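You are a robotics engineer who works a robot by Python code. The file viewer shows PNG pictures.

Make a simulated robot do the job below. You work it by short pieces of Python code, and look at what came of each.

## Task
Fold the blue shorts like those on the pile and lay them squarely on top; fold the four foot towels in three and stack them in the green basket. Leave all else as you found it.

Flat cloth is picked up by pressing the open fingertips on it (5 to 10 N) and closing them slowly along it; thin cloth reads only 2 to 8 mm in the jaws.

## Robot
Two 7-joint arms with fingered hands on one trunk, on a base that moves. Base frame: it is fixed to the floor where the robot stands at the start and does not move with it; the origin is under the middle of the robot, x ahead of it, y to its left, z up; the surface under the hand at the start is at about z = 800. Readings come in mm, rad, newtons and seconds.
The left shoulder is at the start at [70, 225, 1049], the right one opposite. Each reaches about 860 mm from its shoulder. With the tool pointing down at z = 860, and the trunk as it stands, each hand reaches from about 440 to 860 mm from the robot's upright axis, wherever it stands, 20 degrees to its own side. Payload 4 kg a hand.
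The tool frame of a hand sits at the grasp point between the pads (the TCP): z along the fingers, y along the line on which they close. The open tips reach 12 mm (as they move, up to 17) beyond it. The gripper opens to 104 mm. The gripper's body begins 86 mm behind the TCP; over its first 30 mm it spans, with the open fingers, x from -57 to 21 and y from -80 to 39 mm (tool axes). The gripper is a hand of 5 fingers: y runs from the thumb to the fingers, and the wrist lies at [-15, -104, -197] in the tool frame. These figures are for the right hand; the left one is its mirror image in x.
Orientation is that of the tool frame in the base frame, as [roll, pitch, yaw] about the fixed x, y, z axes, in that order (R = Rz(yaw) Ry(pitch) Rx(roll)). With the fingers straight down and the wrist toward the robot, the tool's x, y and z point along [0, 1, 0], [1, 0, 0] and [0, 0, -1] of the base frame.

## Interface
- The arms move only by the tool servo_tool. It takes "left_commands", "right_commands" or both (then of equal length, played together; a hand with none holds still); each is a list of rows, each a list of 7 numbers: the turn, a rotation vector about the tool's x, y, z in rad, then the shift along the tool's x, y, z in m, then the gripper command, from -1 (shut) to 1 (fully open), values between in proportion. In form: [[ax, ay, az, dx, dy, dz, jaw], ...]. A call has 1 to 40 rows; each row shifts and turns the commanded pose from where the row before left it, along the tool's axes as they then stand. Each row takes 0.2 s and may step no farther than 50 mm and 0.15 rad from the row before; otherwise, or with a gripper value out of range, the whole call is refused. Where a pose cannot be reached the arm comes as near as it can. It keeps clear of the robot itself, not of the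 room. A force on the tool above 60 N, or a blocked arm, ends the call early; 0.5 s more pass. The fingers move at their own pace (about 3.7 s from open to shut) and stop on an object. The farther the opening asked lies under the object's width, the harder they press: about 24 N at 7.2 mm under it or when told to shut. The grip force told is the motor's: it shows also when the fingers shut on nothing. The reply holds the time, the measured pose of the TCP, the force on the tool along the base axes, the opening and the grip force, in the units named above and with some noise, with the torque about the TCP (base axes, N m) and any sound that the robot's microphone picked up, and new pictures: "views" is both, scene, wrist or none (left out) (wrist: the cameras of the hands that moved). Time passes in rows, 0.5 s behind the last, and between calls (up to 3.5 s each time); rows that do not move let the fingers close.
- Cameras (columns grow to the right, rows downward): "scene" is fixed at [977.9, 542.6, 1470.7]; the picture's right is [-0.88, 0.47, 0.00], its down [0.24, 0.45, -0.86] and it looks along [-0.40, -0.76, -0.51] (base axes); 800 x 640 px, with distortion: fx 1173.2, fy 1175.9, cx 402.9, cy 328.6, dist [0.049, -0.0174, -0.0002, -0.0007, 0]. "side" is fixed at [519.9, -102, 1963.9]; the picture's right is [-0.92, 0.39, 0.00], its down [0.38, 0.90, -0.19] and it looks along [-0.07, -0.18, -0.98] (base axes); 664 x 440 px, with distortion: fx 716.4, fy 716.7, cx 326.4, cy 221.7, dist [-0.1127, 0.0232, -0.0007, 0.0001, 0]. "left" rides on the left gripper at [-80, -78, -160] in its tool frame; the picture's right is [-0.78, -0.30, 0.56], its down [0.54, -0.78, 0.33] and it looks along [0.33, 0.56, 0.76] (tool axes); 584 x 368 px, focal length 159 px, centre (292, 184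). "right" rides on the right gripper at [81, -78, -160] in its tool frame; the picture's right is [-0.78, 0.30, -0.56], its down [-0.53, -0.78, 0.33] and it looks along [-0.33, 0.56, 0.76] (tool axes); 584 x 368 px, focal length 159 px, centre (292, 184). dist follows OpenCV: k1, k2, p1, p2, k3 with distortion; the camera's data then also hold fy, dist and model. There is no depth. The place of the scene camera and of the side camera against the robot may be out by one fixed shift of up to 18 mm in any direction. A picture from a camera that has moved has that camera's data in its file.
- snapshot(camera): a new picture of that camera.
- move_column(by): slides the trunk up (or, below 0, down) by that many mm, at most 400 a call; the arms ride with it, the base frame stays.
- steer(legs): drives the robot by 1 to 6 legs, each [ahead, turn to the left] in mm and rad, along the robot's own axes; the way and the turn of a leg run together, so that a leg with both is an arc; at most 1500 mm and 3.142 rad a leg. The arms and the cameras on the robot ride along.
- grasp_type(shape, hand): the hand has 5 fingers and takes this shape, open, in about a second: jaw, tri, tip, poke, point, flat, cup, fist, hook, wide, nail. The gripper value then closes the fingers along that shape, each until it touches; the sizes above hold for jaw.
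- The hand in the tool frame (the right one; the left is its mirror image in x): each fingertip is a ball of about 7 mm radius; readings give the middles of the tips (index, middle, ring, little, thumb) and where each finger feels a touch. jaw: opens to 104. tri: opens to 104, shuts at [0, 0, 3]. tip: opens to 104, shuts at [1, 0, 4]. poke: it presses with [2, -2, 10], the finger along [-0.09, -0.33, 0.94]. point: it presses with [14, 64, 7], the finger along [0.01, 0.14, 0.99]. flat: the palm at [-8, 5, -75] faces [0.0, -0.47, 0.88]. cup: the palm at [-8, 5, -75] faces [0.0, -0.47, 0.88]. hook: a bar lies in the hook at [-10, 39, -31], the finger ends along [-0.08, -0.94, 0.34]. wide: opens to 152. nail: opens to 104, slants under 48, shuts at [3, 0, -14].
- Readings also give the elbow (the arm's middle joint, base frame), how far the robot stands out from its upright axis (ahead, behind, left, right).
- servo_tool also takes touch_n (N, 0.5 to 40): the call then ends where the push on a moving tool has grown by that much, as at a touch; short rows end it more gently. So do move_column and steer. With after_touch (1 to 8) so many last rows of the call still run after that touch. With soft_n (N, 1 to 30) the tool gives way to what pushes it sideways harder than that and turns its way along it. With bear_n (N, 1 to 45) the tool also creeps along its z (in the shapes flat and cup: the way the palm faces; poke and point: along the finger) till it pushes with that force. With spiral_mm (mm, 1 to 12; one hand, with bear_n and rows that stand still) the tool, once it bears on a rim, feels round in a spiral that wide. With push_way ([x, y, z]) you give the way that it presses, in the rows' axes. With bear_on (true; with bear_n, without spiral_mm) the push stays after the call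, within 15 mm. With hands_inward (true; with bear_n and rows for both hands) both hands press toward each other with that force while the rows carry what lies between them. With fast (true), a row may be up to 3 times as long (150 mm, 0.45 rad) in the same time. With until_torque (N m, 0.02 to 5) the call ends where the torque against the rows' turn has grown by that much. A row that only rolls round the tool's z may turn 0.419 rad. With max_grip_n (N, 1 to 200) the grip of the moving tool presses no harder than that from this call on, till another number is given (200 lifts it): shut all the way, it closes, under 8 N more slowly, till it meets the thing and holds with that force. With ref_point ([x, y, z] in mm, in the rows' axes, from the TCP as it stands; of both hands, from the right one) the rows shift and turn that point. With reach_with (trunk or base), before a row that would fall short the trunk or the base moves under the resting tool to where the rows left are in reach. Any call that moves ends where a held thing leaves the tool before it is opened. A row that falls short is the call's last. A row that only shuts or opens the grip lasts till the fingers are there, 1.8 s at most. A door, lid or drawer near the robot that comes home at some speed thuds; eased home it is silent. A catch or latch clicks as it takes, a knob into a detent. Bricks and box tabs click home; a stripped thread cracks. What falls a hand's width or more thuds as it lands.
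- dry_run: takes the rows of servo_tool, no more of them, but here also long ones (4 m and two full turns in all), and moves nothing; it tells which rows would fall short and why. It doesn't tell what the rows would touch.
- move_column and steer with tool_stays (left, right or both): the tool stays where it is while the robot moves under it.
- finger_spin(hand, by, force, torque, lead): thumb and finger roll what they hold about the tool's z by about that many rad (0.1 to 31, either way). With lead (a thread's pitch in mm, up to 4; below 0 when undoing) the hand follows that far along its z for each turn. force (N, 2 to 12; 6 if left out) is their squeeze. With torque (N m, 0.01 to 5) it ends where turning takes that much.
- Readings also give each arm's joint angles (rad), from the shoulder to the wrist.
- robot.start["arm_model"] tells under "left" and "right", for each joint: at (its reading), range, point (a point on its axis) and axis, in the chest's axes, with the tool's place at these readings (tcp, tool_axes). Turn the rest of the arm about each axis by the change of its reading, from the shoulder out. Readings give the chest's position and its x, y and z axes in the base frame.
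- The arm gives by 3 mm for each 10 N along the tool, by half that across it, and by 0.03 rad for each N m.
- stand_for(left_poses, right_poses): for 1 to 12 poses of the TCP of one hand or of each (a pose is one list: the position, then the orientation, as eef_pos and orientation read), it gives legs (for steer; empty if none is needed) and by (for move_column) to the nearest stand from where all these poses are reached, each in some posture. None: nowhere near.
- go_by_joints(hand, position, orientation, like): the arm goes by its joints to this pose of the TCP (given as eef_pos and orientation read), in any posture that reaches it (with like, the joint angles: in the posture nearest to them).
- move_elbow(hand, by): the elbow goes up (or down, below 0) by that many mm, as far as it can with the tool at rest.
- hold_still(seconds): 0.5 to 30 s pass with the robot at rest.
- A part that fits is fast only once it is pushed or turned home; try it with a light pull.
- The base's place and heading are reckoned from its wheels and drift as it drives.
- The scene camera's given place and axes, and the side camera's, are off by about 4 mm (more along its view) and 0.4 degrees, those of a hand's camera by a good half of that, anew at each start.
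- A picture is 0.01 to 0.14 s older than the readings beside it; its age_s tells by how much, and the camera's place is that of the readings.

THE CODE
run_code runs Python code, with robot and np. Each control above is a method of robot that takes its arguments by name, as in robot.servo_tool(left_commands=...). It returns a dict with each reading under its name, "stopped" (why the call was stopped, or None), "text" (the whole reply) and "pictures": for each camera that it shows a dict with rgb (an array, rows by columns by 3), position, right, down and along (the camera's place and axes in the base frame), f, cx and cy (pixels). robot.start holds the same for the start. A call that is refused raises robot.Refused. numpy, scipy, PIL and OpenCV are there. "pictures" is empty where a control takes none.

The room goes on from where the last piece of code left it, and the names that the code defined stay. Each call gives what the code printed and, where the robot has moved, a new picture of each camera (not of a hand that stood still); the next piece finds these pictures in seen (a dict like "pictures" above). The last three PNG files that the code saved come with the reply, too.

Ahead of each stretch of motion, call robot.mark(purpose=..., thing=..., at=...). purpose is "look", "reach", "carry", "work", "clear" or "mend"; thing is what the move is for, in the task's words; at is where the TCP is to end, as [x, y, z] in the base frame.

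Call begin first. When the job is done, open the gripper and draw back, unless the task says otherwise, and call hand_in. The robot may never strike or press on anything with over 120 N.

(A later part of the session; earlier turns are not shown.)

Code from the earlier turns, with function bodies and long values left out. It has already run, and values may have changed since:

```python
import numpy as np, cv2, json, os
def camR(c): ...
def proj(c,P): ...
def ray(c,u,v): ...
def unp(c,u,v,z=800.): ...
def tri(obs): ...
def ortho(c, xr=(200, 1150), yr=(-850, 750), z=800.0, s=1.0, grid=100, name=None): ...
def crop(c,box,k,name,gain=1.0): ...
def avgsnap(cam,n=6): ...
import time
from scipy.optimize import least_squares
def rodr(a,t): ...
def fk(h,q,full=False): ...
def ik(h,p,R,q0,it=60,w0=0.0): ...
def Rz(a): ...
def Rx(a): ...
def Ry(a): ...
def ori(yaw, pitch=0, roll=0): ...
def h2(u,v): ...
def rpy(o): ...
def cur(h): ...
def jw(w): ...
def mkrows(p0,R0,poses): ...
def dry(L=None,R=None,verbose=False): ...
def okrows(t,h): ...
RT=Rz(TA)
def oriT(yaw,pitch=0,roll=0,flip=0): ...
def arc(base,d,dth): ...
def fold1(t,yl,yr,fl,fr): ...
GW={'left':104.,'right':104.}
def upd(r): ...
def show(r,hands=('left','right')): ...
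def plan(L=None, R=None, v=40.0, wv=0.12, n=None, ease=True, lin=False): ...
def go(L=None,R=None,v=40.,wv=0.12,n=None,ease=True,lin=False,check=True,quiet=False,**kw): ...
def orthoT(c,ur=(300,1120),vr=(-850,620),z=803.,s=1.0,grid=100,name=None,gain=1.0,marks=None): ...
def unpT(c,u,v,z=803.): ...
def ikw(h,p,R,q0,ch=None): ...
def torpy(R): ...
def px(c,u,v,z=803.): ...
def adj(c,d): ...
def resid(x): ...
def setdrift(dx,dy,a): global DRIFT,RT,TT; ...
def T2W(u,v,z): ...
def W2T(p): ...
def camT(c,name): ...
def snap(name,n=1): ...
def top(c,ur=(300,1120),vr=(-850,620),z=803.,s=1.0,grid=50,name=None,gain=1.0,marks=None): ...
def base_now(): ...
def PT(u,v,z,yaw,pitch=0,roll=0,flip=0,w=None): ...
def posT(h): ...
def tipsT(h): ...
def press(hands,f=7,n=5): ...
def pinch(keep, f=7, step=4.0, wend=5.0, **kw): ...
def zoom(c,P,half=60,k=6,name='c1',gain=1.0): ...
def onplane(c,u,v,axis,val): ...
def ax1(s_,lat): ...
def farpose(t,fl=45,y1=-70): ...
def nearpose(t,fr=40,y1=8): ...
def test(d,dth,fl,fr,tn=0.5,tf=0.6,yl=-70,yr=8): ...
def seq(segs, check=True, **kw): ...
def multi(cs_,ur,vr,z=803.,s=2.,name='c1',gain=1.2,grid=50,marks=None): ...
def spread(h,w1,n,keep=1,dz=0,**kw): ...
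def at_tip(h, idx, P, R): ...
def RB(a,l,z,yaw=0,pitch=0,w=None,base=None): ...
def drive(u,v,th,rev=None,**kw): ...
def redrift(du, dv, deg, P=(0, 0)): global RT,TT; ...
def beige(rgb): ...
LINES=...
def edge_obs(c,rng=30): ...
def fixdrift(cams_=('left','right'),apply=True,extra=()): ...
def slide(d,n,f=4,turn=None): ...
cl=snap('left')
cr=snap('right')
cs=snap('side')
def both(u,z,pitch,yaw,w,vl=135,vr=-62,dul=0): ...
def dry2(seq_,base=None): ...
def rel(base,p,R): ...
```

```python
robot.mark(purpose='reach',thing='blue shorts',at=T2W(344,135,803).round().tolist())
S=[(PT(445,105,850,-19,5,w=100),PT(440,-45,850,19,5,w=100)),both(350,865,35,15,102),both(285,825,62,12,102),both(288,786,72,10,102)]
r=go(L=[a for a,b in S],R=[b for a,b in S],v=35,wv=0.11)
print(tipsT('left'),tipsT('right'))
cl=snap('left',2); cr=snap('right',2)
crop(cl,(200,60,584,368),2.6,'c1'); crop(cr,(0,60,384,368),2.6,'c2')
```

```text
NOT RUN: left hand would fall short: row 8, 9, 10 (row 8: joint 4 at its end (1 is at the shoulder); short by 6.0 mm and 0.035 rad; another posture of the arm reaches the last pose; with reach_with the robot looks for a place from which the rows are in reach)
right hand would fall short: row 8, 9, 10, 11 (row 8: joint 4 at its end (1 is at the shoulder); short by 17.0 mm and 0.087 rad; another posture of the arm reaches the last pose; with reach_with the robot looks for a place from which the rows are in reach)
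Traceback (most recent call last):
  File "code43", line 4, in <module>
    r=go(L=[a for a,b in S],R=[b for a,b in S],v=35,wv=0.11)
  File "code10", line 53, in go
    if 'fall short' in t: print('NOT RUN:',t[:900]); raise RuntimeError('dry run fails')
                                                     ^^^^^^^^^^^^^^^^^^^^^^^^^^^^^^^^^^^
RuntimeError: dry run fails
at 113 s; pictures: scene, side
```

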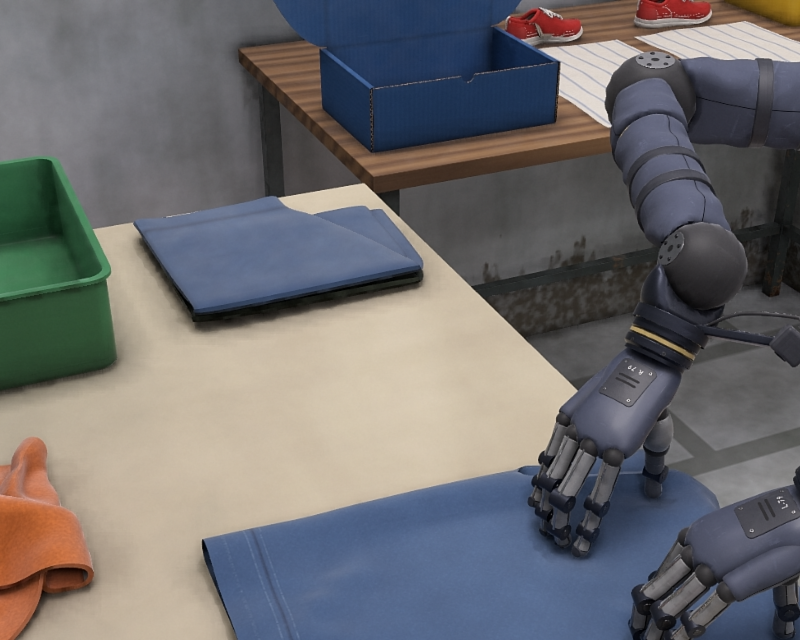

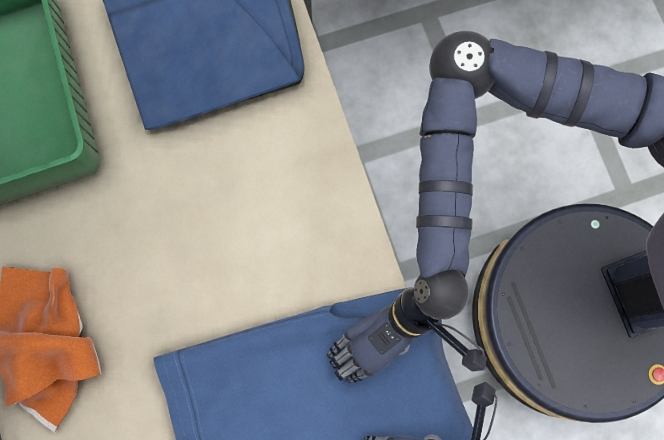

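```python
r=go(L=[PT(445,115,860,-18,12,w=100)],R=[PT(440,-50,860,18,12,w=100)],v=25,quiet=True)
r=upd(robot.steer(legs=[[-110,-0.023]])); print(base_now())
S=[both(295,840,50,13,102),both(288,786,72,10,102)]
r=go(L=[a for a,b in S],R=[b for a,b in S],v=35,wv=0.12)
print(tipsT('left'),tipsT('right'))
cl=snap('left',2); cr=snap('right',2)
crop(cl,(200,60,584,368),2.2,'c1'); crop(cr,(0,60,384,368),2.2,'c2')
```

```text
(np.float64(-242.2), np.float64(32.4), np.float64(-0.13))
rows 11, wall 4s; err {'left': [-10.4, 6.8, -0.7], 'right': [-10.0, 8.1, 0.1]}
t=118.4 stopped=None
 left: T[288.2, 134.4, 785.3] F=[-2.3, 1.4, 1.1] w=97.6 g=0.1 elbowT=[-122.0, 427.0, 767.0]
 right: T[288.6, -61.3, 786.1] F=[-1.9, -0.8, -0.9] w=100.0 g=0.1 elbowT=[34.0, -391.0, 882.0]
  left joints allow a turn about the tool's z of: [4.887, -1.745]
  right joints allow a turn about the tool's z of: [2.793, -4.887]
[[307.8 125.3 837.3]
 [311.4 140.6 838.5]
 [311.8 159.2 841.2]
 [295.1 176.3 844.8]
 [272.3 137.1 728.9]] [[ 308.5  -52.1  835.4]
 [ 312.7  -69.1  839.8]
 [ 312.   -86.2  841.7]
 [ 295.4 -104.1  843.9]
 [ 272.2  -64.5  729. ]]
at 118 s; pictures: scene, right, left, side, c1.png, c2.png
```

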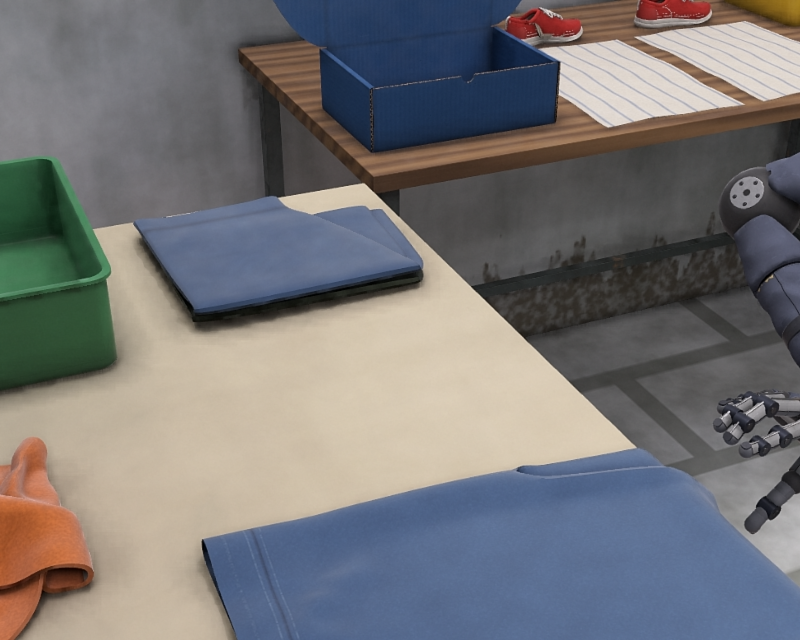

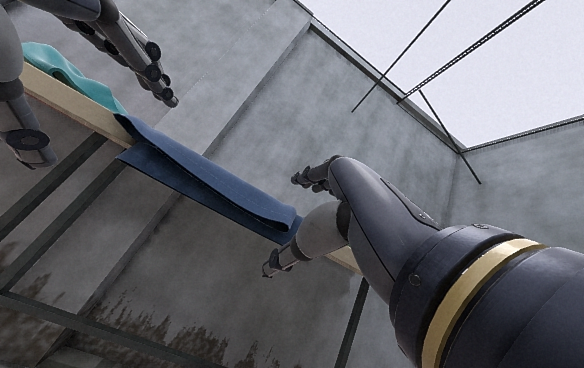

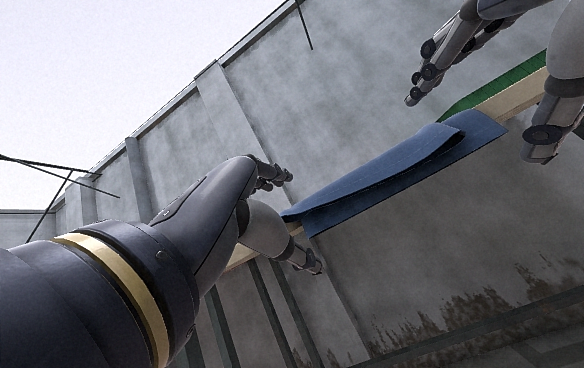

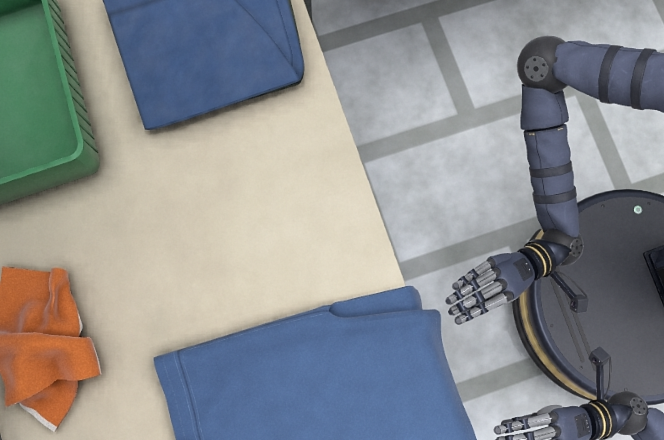

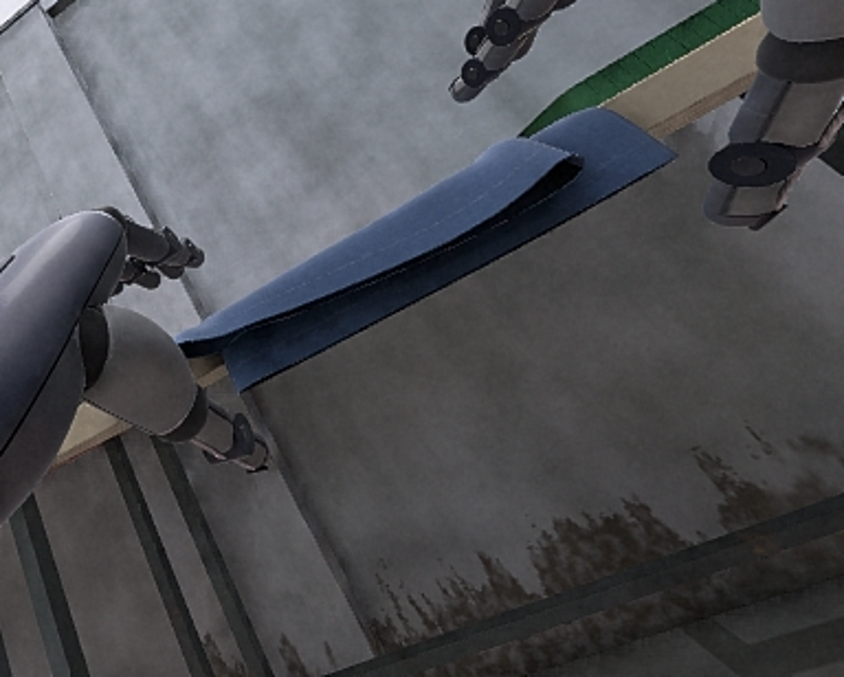

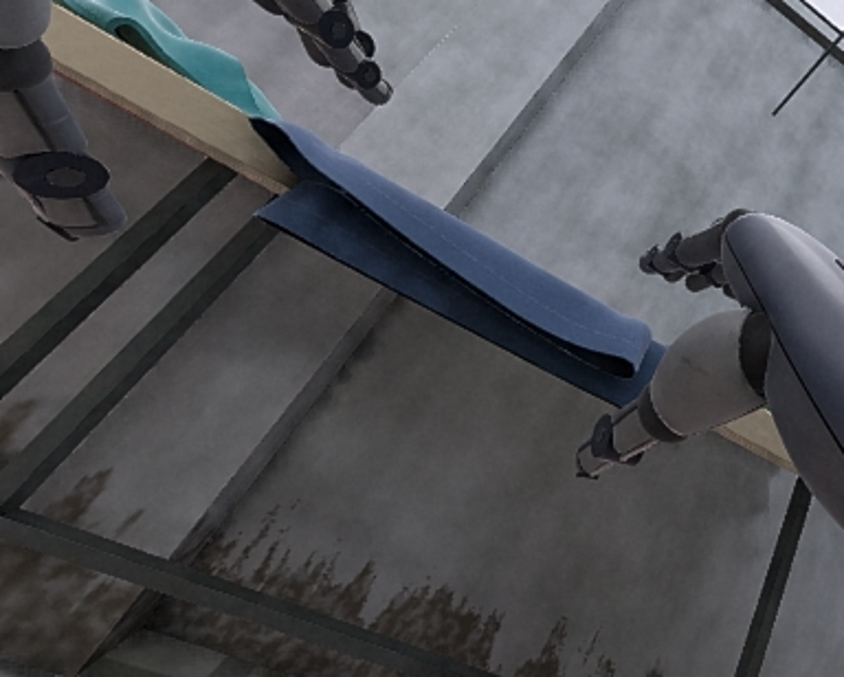

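```python
cs=snap('side',2)
def L_(x,y): return (cl,200+x/2.2-0.27,60+y/2.2-0.27)
def R_(x,y): return (cr,x/2.2-0.27,60+y/2.2-0.27)
print('bottom outer',tri([L_(241,392),R_(254,215)]))
print('top outer',tri([L_(178,341),R_(249,119)]))
print('top inner',tri([L_(581,160),R_(636,373)]))
print('bottom inner',tri([L_(677,155),(cs,422,308)]), onplane(*L_(677,155),0,340).round(),onplane(*L_(677,155),0,335).round())
print('table lower edge',onplane(*L_(700,115),0,361.5).round(),onplane(*L_(680,62),0,361.5).round(),onplane(*R_(200,152),0,361.5).round(),onplane(*R_(200,92),0,361.5).round())
top(cs,(280,850),(-220,150),z=790,s=1.6,name='c1',grid=25)
```

```text
bottom outer (array([337.45401793, 143.86492204, 749.29713408]), [array([0.4, 0.7]), array([ 0.7, -0.7])])
top outer (array([310.71628539, 157.90042008, 792.09708054]), [array([1.5, 2.3]), array([ 1.8, -2.9])])
top inner (array([329.23105787, -85.6372758 , 772.91401405]), [array([1.1, 1. ]), array([ 0.5, -1.1])])
bottom inner (array([ 331.52619877, -103.6119211 ,  752.5001876 ]), [array([-14.1,   8.7]), array([ 2.7, -6.5])]) [ 340. -127.  753.] [ 335. -123.  754.]
table lower edge [ 362. -169.  766.] [ 362. -184.  799.] [362. 204. 764.] [362. 228. 795.]
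at 118 s; pictures: c1.png
```

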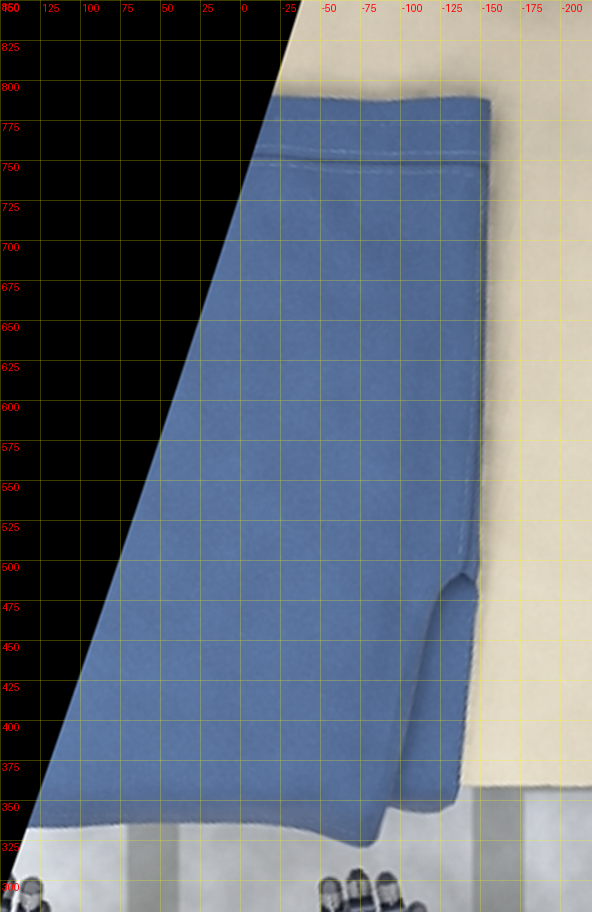

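```python
def thumb_at(u,v,z,yaw,pitch,w):
    R=oriT(yaw,pitch); return (T2W(u,v,z)-R@np.array([0,-(w/2+7),2.5]),R,w)
def tb(u,z,pitch,w,vl=122,vr=-60,yaw=9): return thumb_at(u,vl,z,-yaw,pitch,w),thumb_at(u,vr,z,yaw,pitch,w)
r=seq([(*tb(320,726,83,102),3),(*tb(357,728,85,102),3),(*tb(356,750,85,86),4)],touch_n=None) if False else seq([(*tb(320,726,83,102),3),(*tb(357,728,85,102),3),(*tb(356,750,85,86),4)])
print(tipsT('left'),tipsT('right'))
cl=snap('left'); cr=snap('right')
crop(cl,(220,60,584,330),2.4,'c1',1.5); crop(cr,(0,60,364,330),2.4,'c2',1.5)
```

```text
wall 19s
t=120.9 stopped=None
 left: T[358.7, 122.0, 800.5] F=[-3.7, 0.6, 0.2] w=88.0 g=0.0 elbowT=[-58.0, 387.0, 764.0]
 right: T[358.2, -60.0, 799.9] F=[-2.3, -0.2, -2.4] w=88.8 g=4.0 elbowT=[58.0, -354.0, 874.0]
  left joints allow a turn about the tool's z of: [4.887, -1.92]
  right joints allow a turn about the tool's z of: [2.443, -4.887]
[[367.2 115.3 846.3]
 [368.3 131.8 850. ]
 [369.  148.7 851.2]
 [354.6 166.2 852.5]
 [357.2 121.1 750.1]] [[ 367.1  -53.9  847.1]
 [ 368.   -69.6  849.7]
 [ 368.2  -87.   850.4]
 [ 353.5 -103.7  854. ]
 [ 357.   -60.7  749. ]]
at 121 s; pictures: scene, right, left, side, c1.png, c2.png
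```

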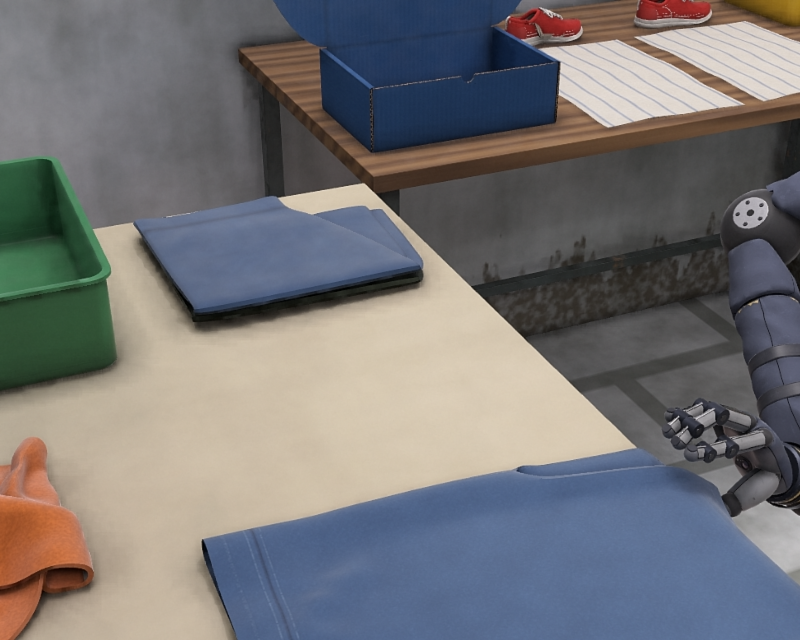

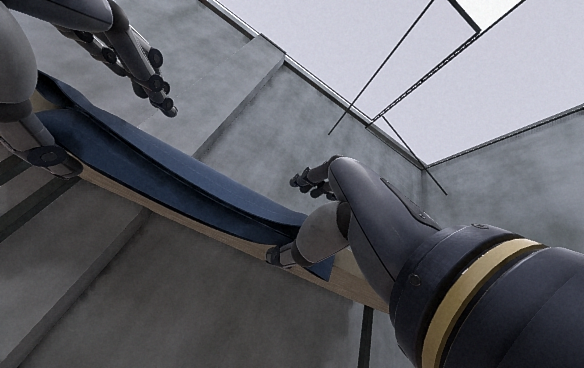

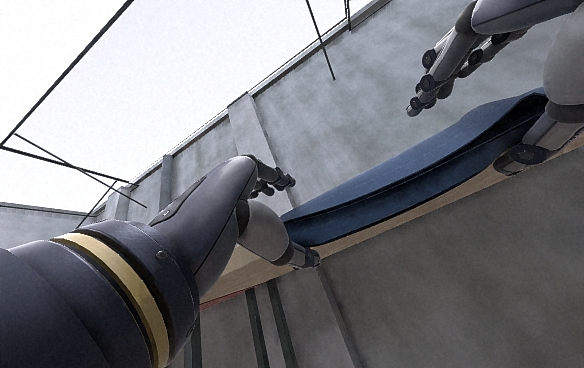

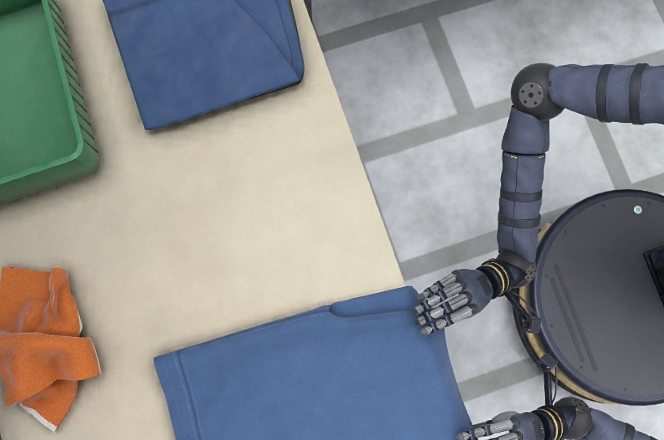

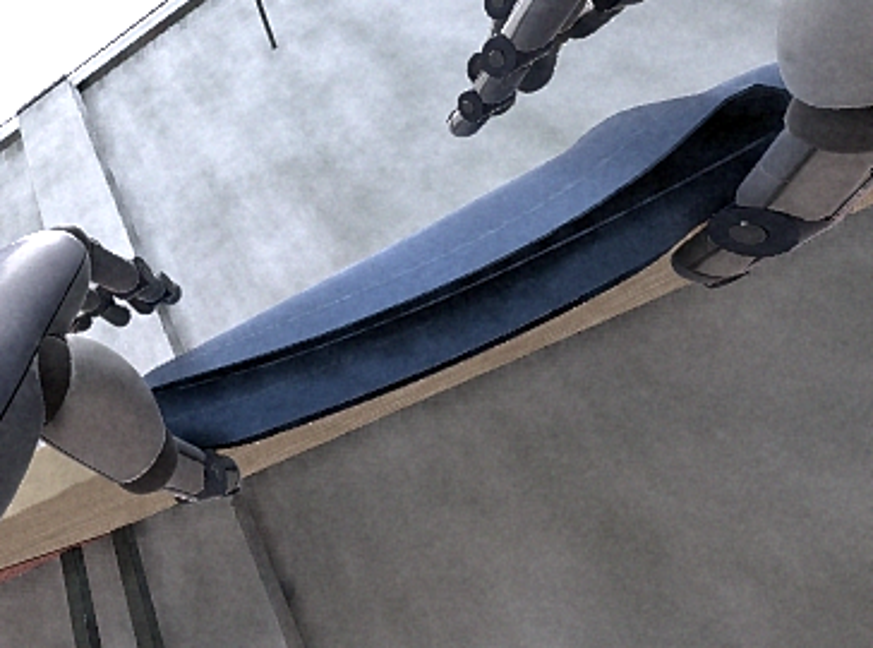

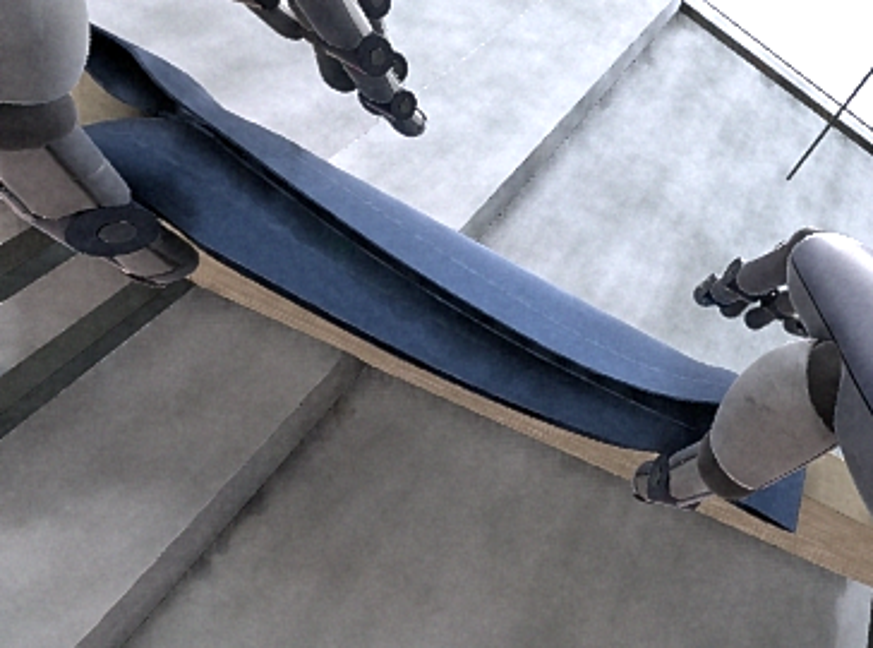

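```python
r=seq([(*tb(345,762,87,72),3),(*tb(337,779,88,56),3),(*tb(336,792,88,44),3),(*tb(346,794,88,34),3)])
print(tipsT('left'),tipsT('right'))
cl=snap('left'); cr=snap('right')
crop(cl,(220,60,584,330),2.4,'c1',1.5); crop(cr,(0,60,364,330),2.4,'c2',1.5)
```

```text
wall 49s
t=125.4 stopped=None
 left: T[343.8, 122.4, 818.2] F=[-2.0, 0.1, 1.4] w=30.4 g=0.1 elbowT=[-62.0, 392.0, 765.0]
 right: T[343.9, -60.4, 817.9] F=[-2.5, 0.5, -2.2] w=32.0 g=0.1 elbowT=[58.0, -359.0, 877.0]
  left joints allow a turn about the tool's z of: [4.712, -1.92]
  right joints allow a turn about the tool's z of: [2.443, -4.712]
[[346.  115.9 834.9]
 [349.4 133.1 841.6]
 [349.8 149.5 839. ]
 [340.2 166.1 841.2]
 [342.6 121.1 805. ]] [[ 347.9  -53.7  840.8]
 [ 351.1  -71.   842.5]
 [ 349.5  -88.4  842.4]
 [ 340.  -104.9  843.4]
 [ 346.4  -61.1  794.4]]
at 126 s; pictures: scene, right, left, side, c1.png, c2.png
```

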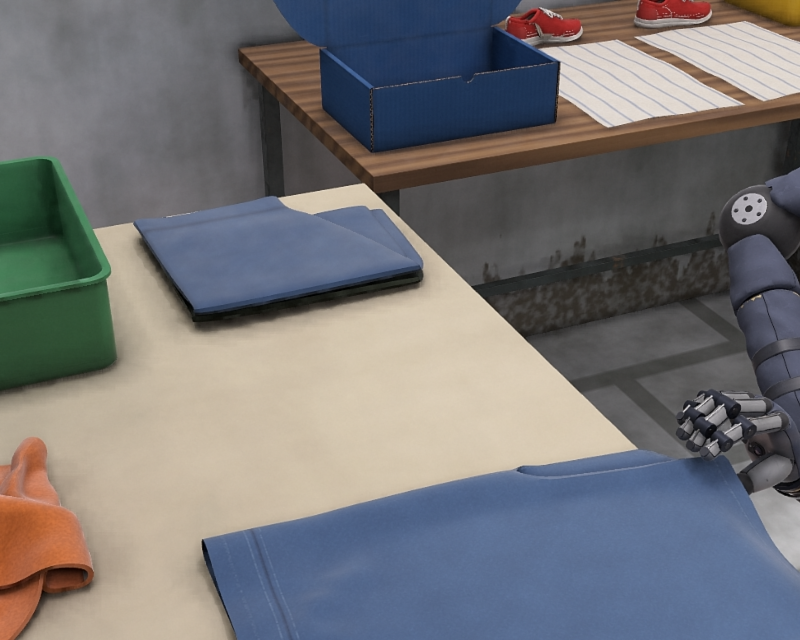

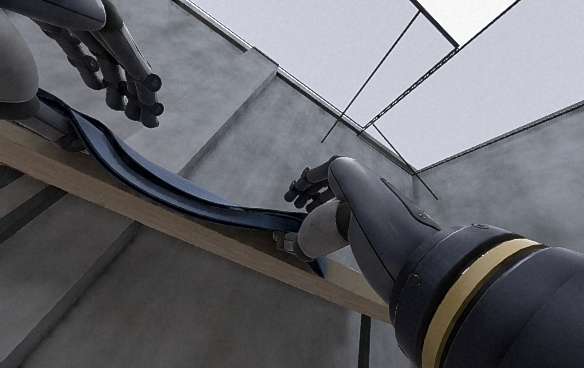

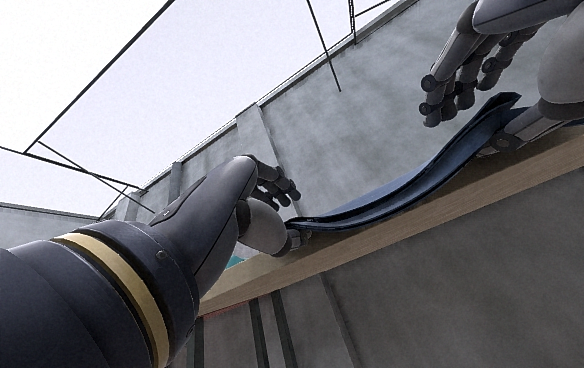

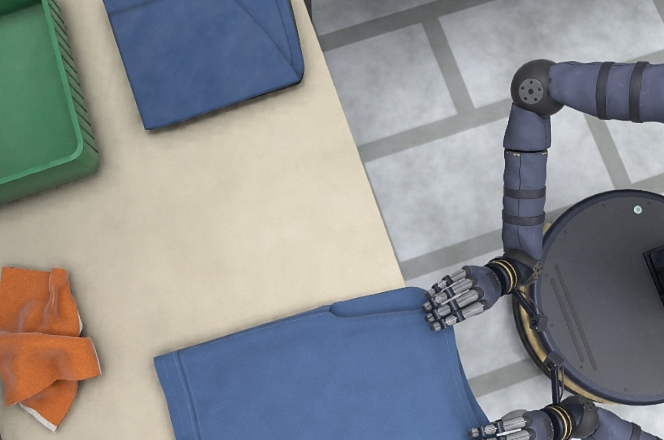

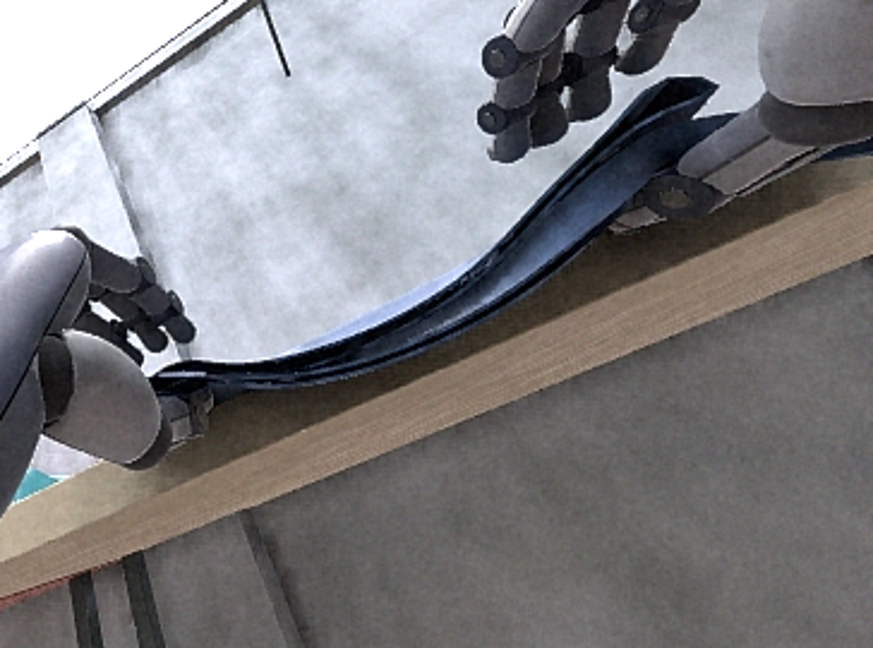

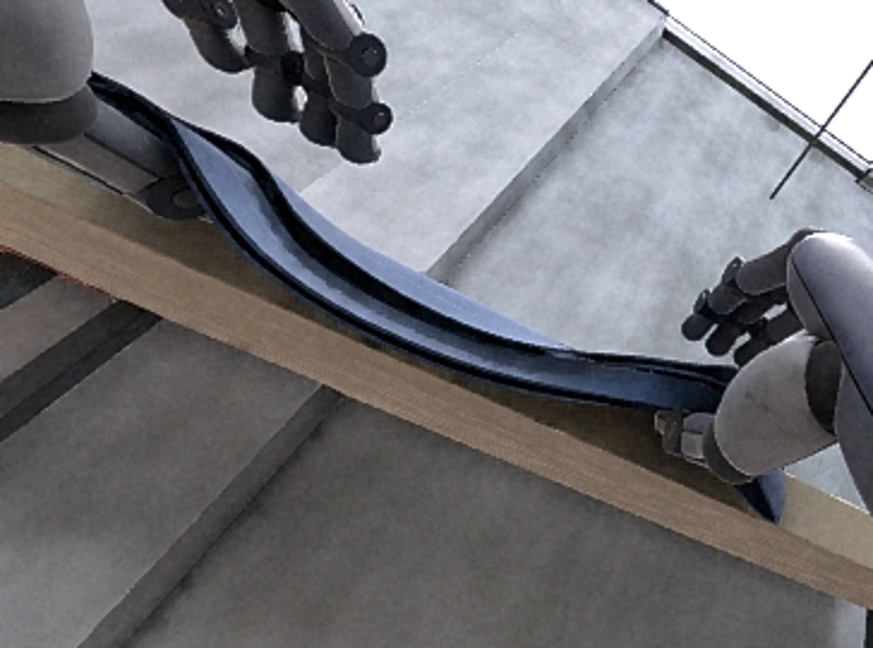

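```python
def both(u,z,pitch,yaw,w,vl=122,vr=-60,dul=0):
    return PT(u+dul,vl,z,-yaw,pitch,w=w),PT(u,vr,z,yaw,pitch,w=w)
r=seq([(*both(344,812,88,9,13),4),(*both(344,812,88,9,0),1),(*both(344,812,88,9,0),2)],check=False)
if min(r['left_grip_width'],r['right_grip_width'])>1 and not r['stopped']:
    robot.mark(purpose='work',thing='blue shorts',at=T2W(480,122,835).round().tolist())
    S=[both(312,865,62,12,0),both(278,935,32,17,0)]
    r=go(L=[a for a,b in S],R=[b for a,b in S],v=22,wv=0.1)
    r=upd(robot.steer(legs=[[-55,0]])); show(r)
    top(snap('side'),(200,750),(-220,150),z=806,s=1.4,name='c1',grid=25)
```

```text
wall 49s
t=128.9 stopped=None
 left: T[344.3, 122.3, 812.3] F=[-2.3, -1.3, 1.1] w=0.0 g=23.8 elbowT=[-62.0, 391.0, 764.0]
 right: T[344.3, -60.3, 812.0] F=[-1.0, -0.8, -1.9] w=0.0 g=24.8 elbowT=[58.0, -357.0, 874.0]
  left_mean force: [-2.28, -1.23, 1.12]
  right_mean force: [-0.93, -0.93, -1.94]
  left joints allow a turn about the tool's z of: [4.712, -1.92]
  right joints allow a turn about the tool's z of: [2.443, -4.712]
at 129 s; pictures: scene, right, left, side
```

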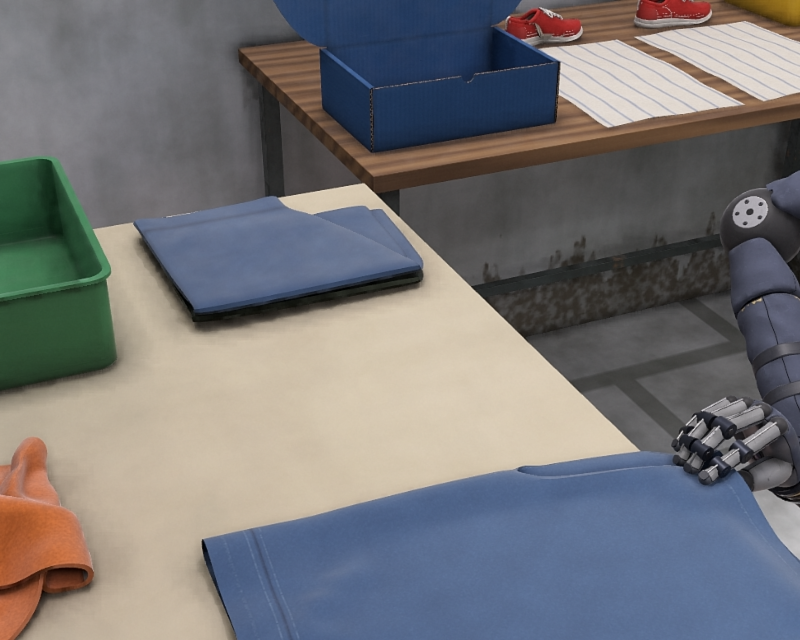

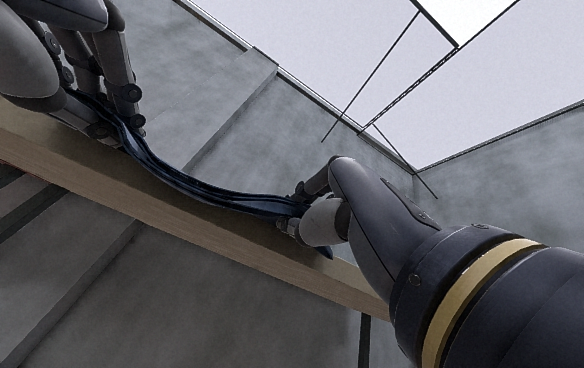

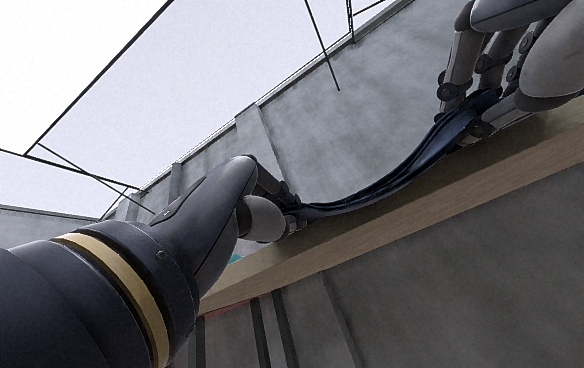

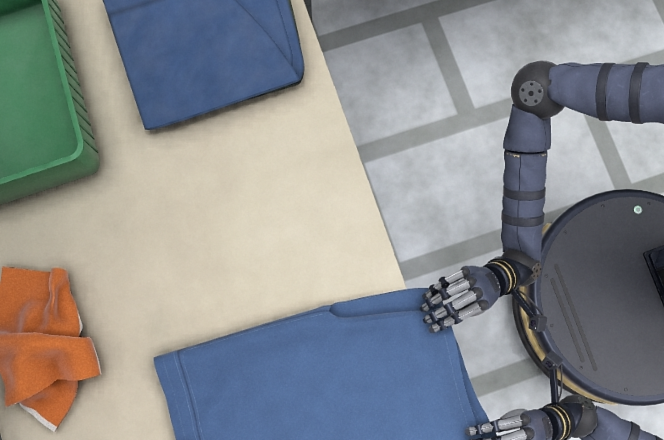

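```python
robot.mark(purpose='work',thing='blue shorts',at=T2W(480,122,835).round().tolist())
S=[both(312,865,62,12,0),both(278,935,32,17,0)]
r=go(L=[a for a,b in S],R=[b for a,b in S],v=22,wv=0.1)
if not r['stopped']:
    r=upd(robot.steer(legs=[[-55,0]])); show(r)
top(snap('side'),(200,750),(-220,150),z=806,s=1.4,name='c1',grid=25)
```

```text
rows 12, wall 68s; err {'left': [-10.6, 7.5, -1.0], 'right': [-10.7, 8.1, 0.0]}
t=132.3 stopped=None
 left: T[278.0, 122.2, 934.0] F=[-2.9, 0.1, 0.6] w=0.0 g=23.7 elbowT=[39.0, 444.0, 871.0]
 right: T[277.9, -59.3, 935.0] F=[-0.2, 0.0, -1.8] w=0.0 g=23.9 elbowT=[51.0, -436.0, 1048.0]
  left joints allow a turn about the tool's z of: [4.363, -0.698]
  right joints allow a turn about the tool's z of: [1.571, -0.873]
t=133.8 stopped=None
 left: T[224.8, 121.7, 933.4] F=[-2.4, -1.2, 0.6] w=0.0 g=23.4 elbowT=[-15.0, 443.0, 871.0]
 right: T[223.5, -59.7, 934.3] F=[-0.9, -0.6, -0.3] w=0.0 g=24.1 elbowT=[-4.0, -438.0, 1048.0]
at 134 s; pictures: scene, right, left, side, c1.png
```

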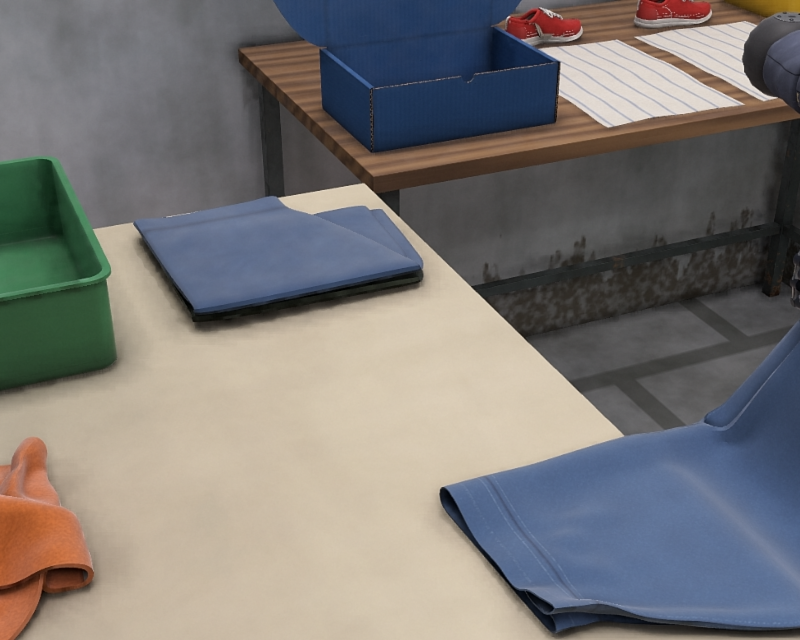

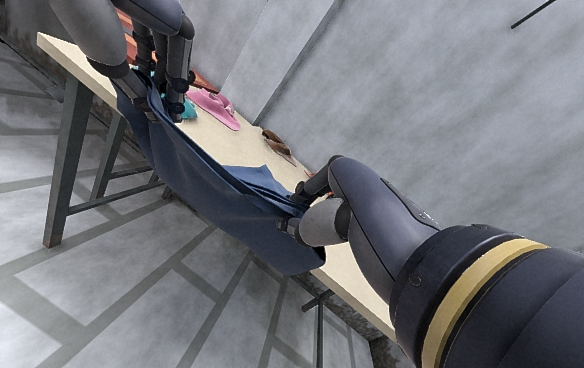

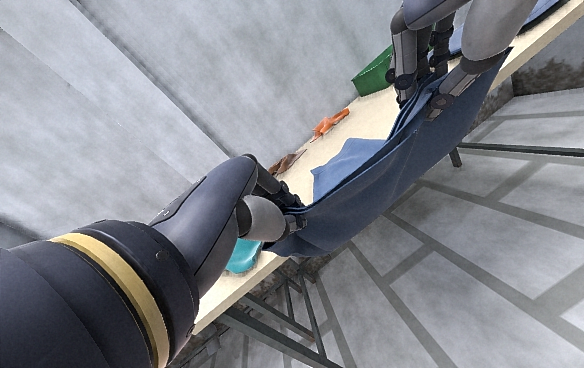

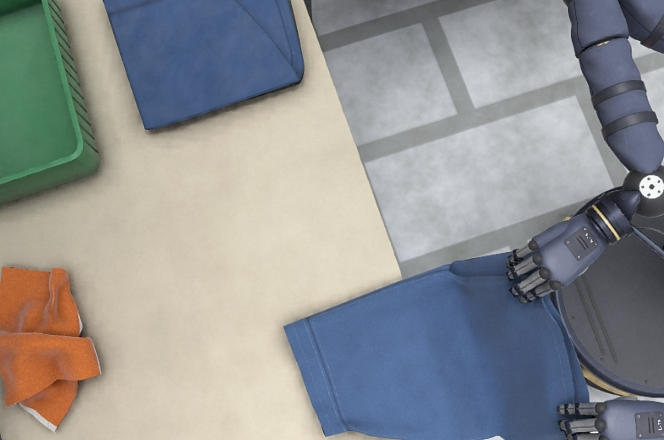

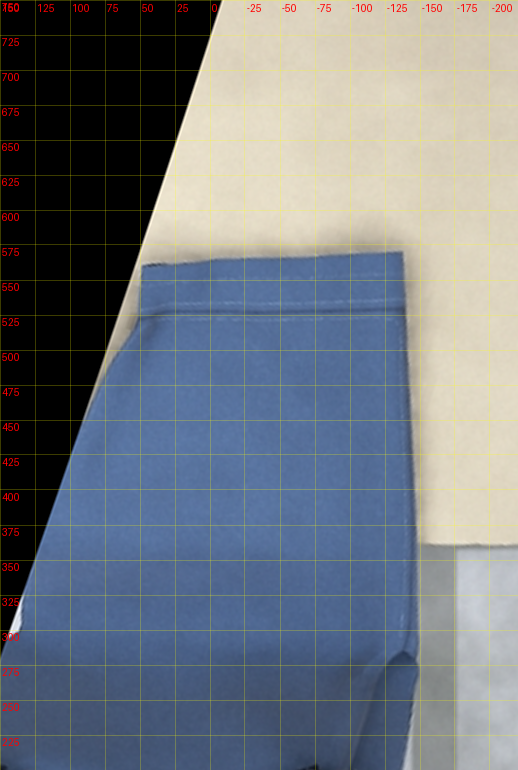

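```python
S=[both(262,990,22,18,0),both(305,1015,12,18,0)]
r=go(L=[a for a,b in S],R=[b for a,b in S],v=22,wv=0.1,quiet=True)
r=upd(robot.steer(legs=[[125,0]])); show(r); print(base_now())
S=[both(455,930,-8,19,0,dul=-6),both(452,838,-25,21,0,dul=-10)]
r=go(L=[a for a,b in S],R=[b for a,b in S],v=22,wv=0.1)
top(snap('side'),(200,750),(-220,150),z=815,s=1.4,name='c1',grid=25)
```

```text
t=138.2 stopped=None
 left: T[428.5, 120.3, 1016.0] F=[-1.5, -0.3, 0.2] w=0.0 g=23.8 elbowT=[198.0, 379.0, 971.0]
 right: T[428.8, -61.2, 1016.1] F=[-0.8, 0.0, -1.2] w=0.0 g=24.3 elbowT=[156.0, -388.0, 1121.0]
(np.float64(-171.1), np.float64(30.9), np.float64(-0.11))
rows 11, wall 80s; err {'left': [-10.5, 7.0, -0.3], 'right': [-10.4, 7.8, -0.2]}
t=141.1 stopped=None
 left: T[442.1, 121.6, 837.7] F=[-1.0, -2.9, 2.1] w=0.0 g=23.9 elbowT=[210.0, 317.0, 948.0]
 right: T[452.2, -59.6, 837.8] F=[-0.7, 2.3, 1.9] w=0.0 g=23.9 elbowT=[216.0, -286.0, 1058.0]
  left joints allow a turn about the tool's z of: [1.222, -1.571]
  right joints allow a turn about the tool's z of: [1.571, -1.047]
at 141 s; pictures: scene, right, left, side, c1.png
```

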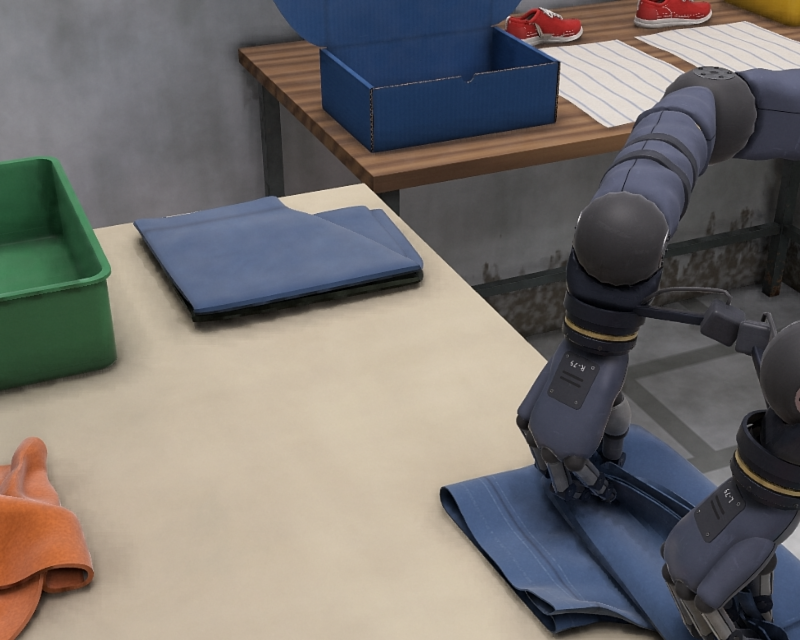

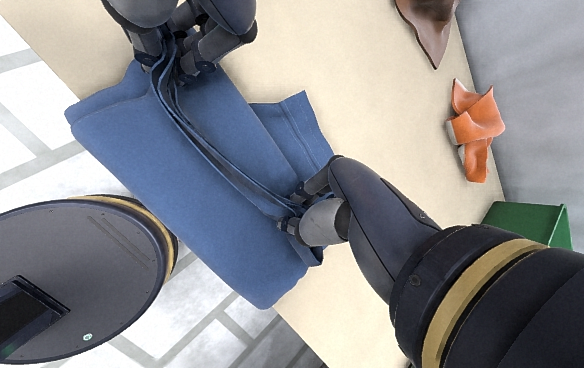

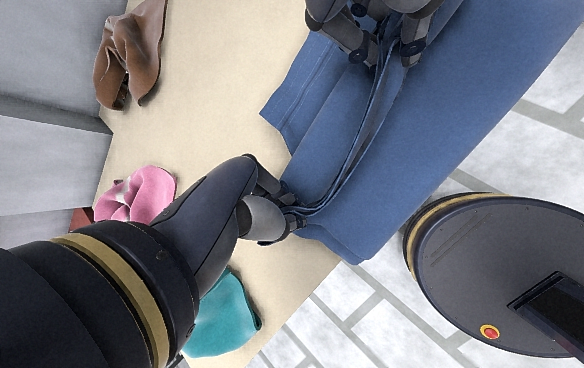

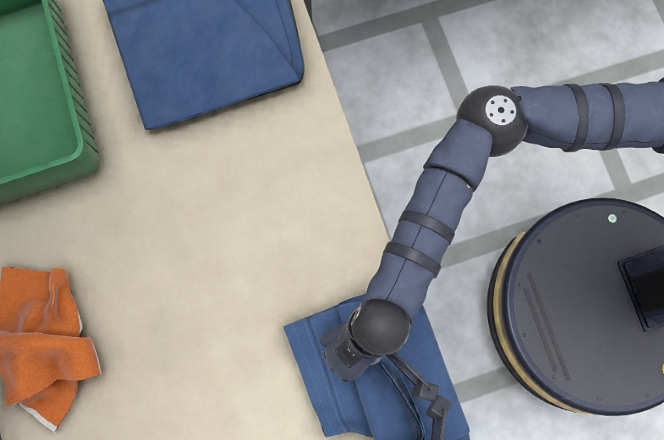

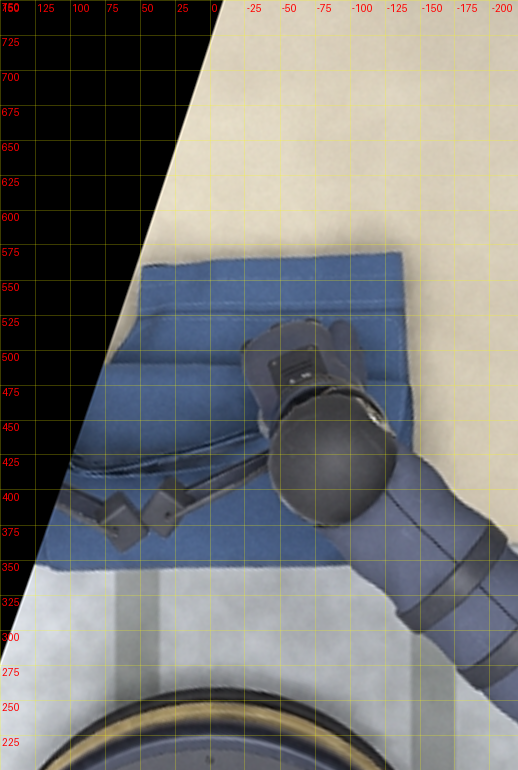

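```python
robot.mark(purpose='mend',thing='blue shorts',at=T2W(497,122,828).round().tolist())
r=press(('left','right'),f=6,n=8); print(tipsT('left'),tipsT('right'))
```

```text
t=143.0 stopped=None
 left: T[439.4, 121.9, 831.9] F=[-0.7, -4.1, 2.5] w=0.0 g=23.6 elbowT=[207.0, 320.0, 943.0]
 right: T[449.2, -60.1, 831.0] F=[-1.5, 3.2, 2.8] w=0.0 g=23.9 elbowT=[216.0, -289.0, 1054.0]
  left_mean force: [-0.51, -3.43, 2.21]
  right_mean force: [-0.84, 2.26, 1.99]
  left joints allow a turn about the tool's z of: [1.222, -1.745]
  right joints allow a turn about the tool's z of: [1.571, -1.047]
[[440.6 115.4 824.7]
 [447.2 133.4 826.5]
 [448.  148.6 831. ]
 [460.3 159.2 841.5]
 [430.3 125.6 832. ]] [[448.9 -51.9 824.7]
 [455.5 -68.7 825.4]
 [458.9 -86.3 831.1]
 [470.7 -97.7 841.6]
 [438.5 -63.5 831.5]]
at 143 s; pictures: scene, right, left, side
```

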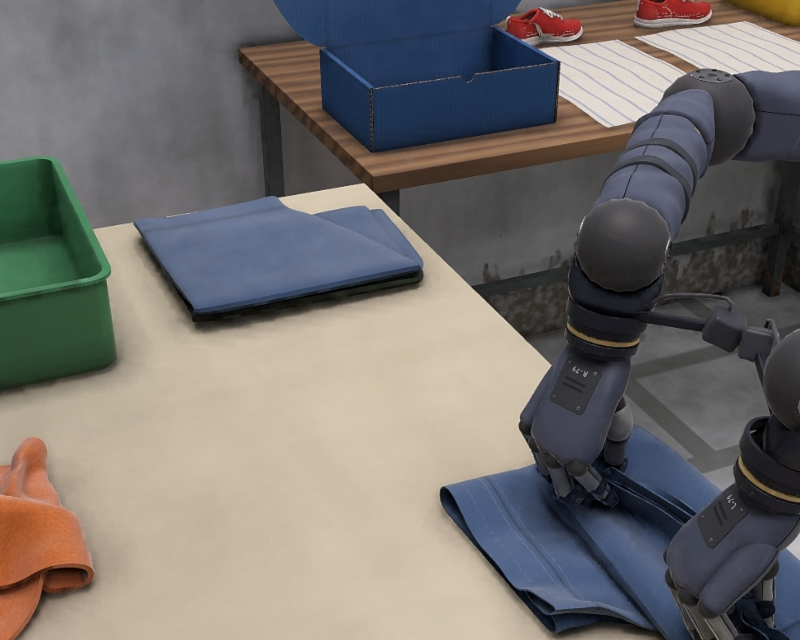

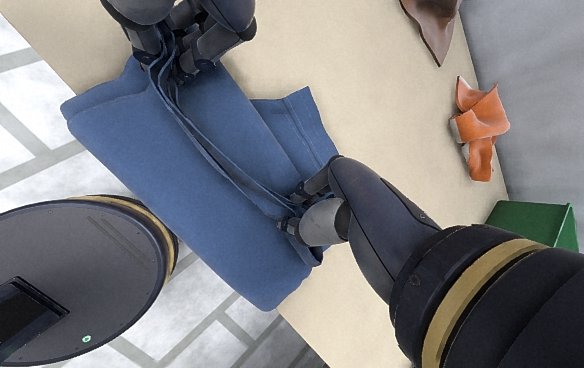

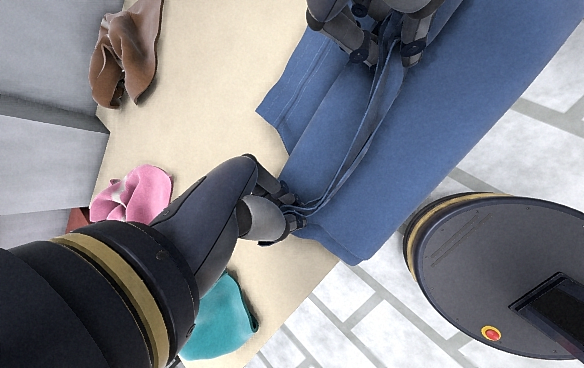

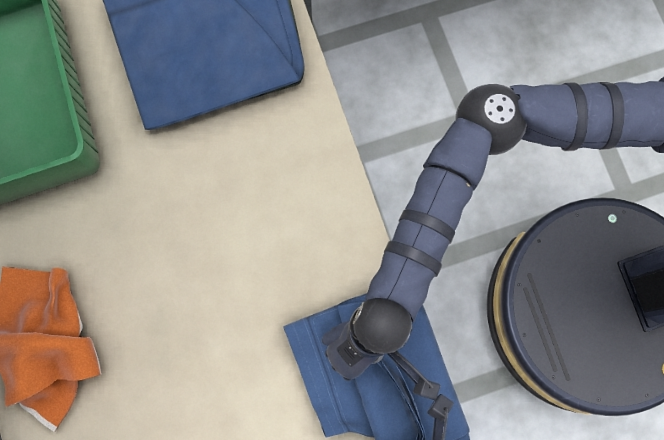

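```python
pl,Rl=cur('left'); pr,Rr=cur('right')
r=seq([((T2W(439,120,821),Rl,0),(T2W(449,-58,823),Rr,0),4)],check=False); print(tipsT('left'),tipsT('right'))
if max(r['left_wrist_force'][2],r['right_wrist_force'][2])<15:
    pl,Rl=cur('left'); pr,Rr=cur('right'); d=RT@np.array([55.,0,0])
    r=seq([((pl+d,Rl,0),(pr+d,Rr,0),6)])
top(snap('side'),(200,750),(-220,150),z=812,s=1.4,name='c1',grid=25)
```

```text
wall 32s
t=144.4 stopped=None
 left: T[438.1, 120.6, 824.0] F=[-0.7, -2.8, 6.7] w=0.0 g=24.0 elbowT=[206.0, 320.0, 938.0]
 right: T[448.5, -59.0, 826.1] F=[-1.3, 2.3, 7.3] w=0.0 g=24.1 elbowT=[216.0, -289.0, 1051.0]
  left joints allow a turn about the tool's z of: [1.222, -1.396]
  right joints allow a turn about the tool's z of: [1.571, -1.047]
[[439.3 114.1 816.8]
 [445.9 132.1 818.6]
 [446.7 147.3 823.2]
 [459.  157.9 833.6]
 [429.  124.3 824.1]] [[448.2 -50.8 819.8]
 [454.8 -67.8 820.4]
 [458.2 -85.2 826.2]
 [470.1 -96.6 836.8]
 [437.4 -61.7 827. ]]
wall 65s
t=146.2 stopped=None
 left: T[492.1, 120.9, 823.9] F=[-4.5, -3.0, 6.4] w=0.0 g=24.1 elbowT=[222.0, 279.0, 973.0]
 right: T[502.0, -58.2, 826.0] F=[-3.6, 2.4, 7.0] w=0.0 g=24.0 elbowT=[228.0, -229.0, 1045.0]
  left joints allow a turn about the tool's z of: [0.524, -1.222]
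  right joints allow a turn about the tool's z of: [1.047, -0.524]
at 146 s; pictures: scene, right, left, side, c1.png
```

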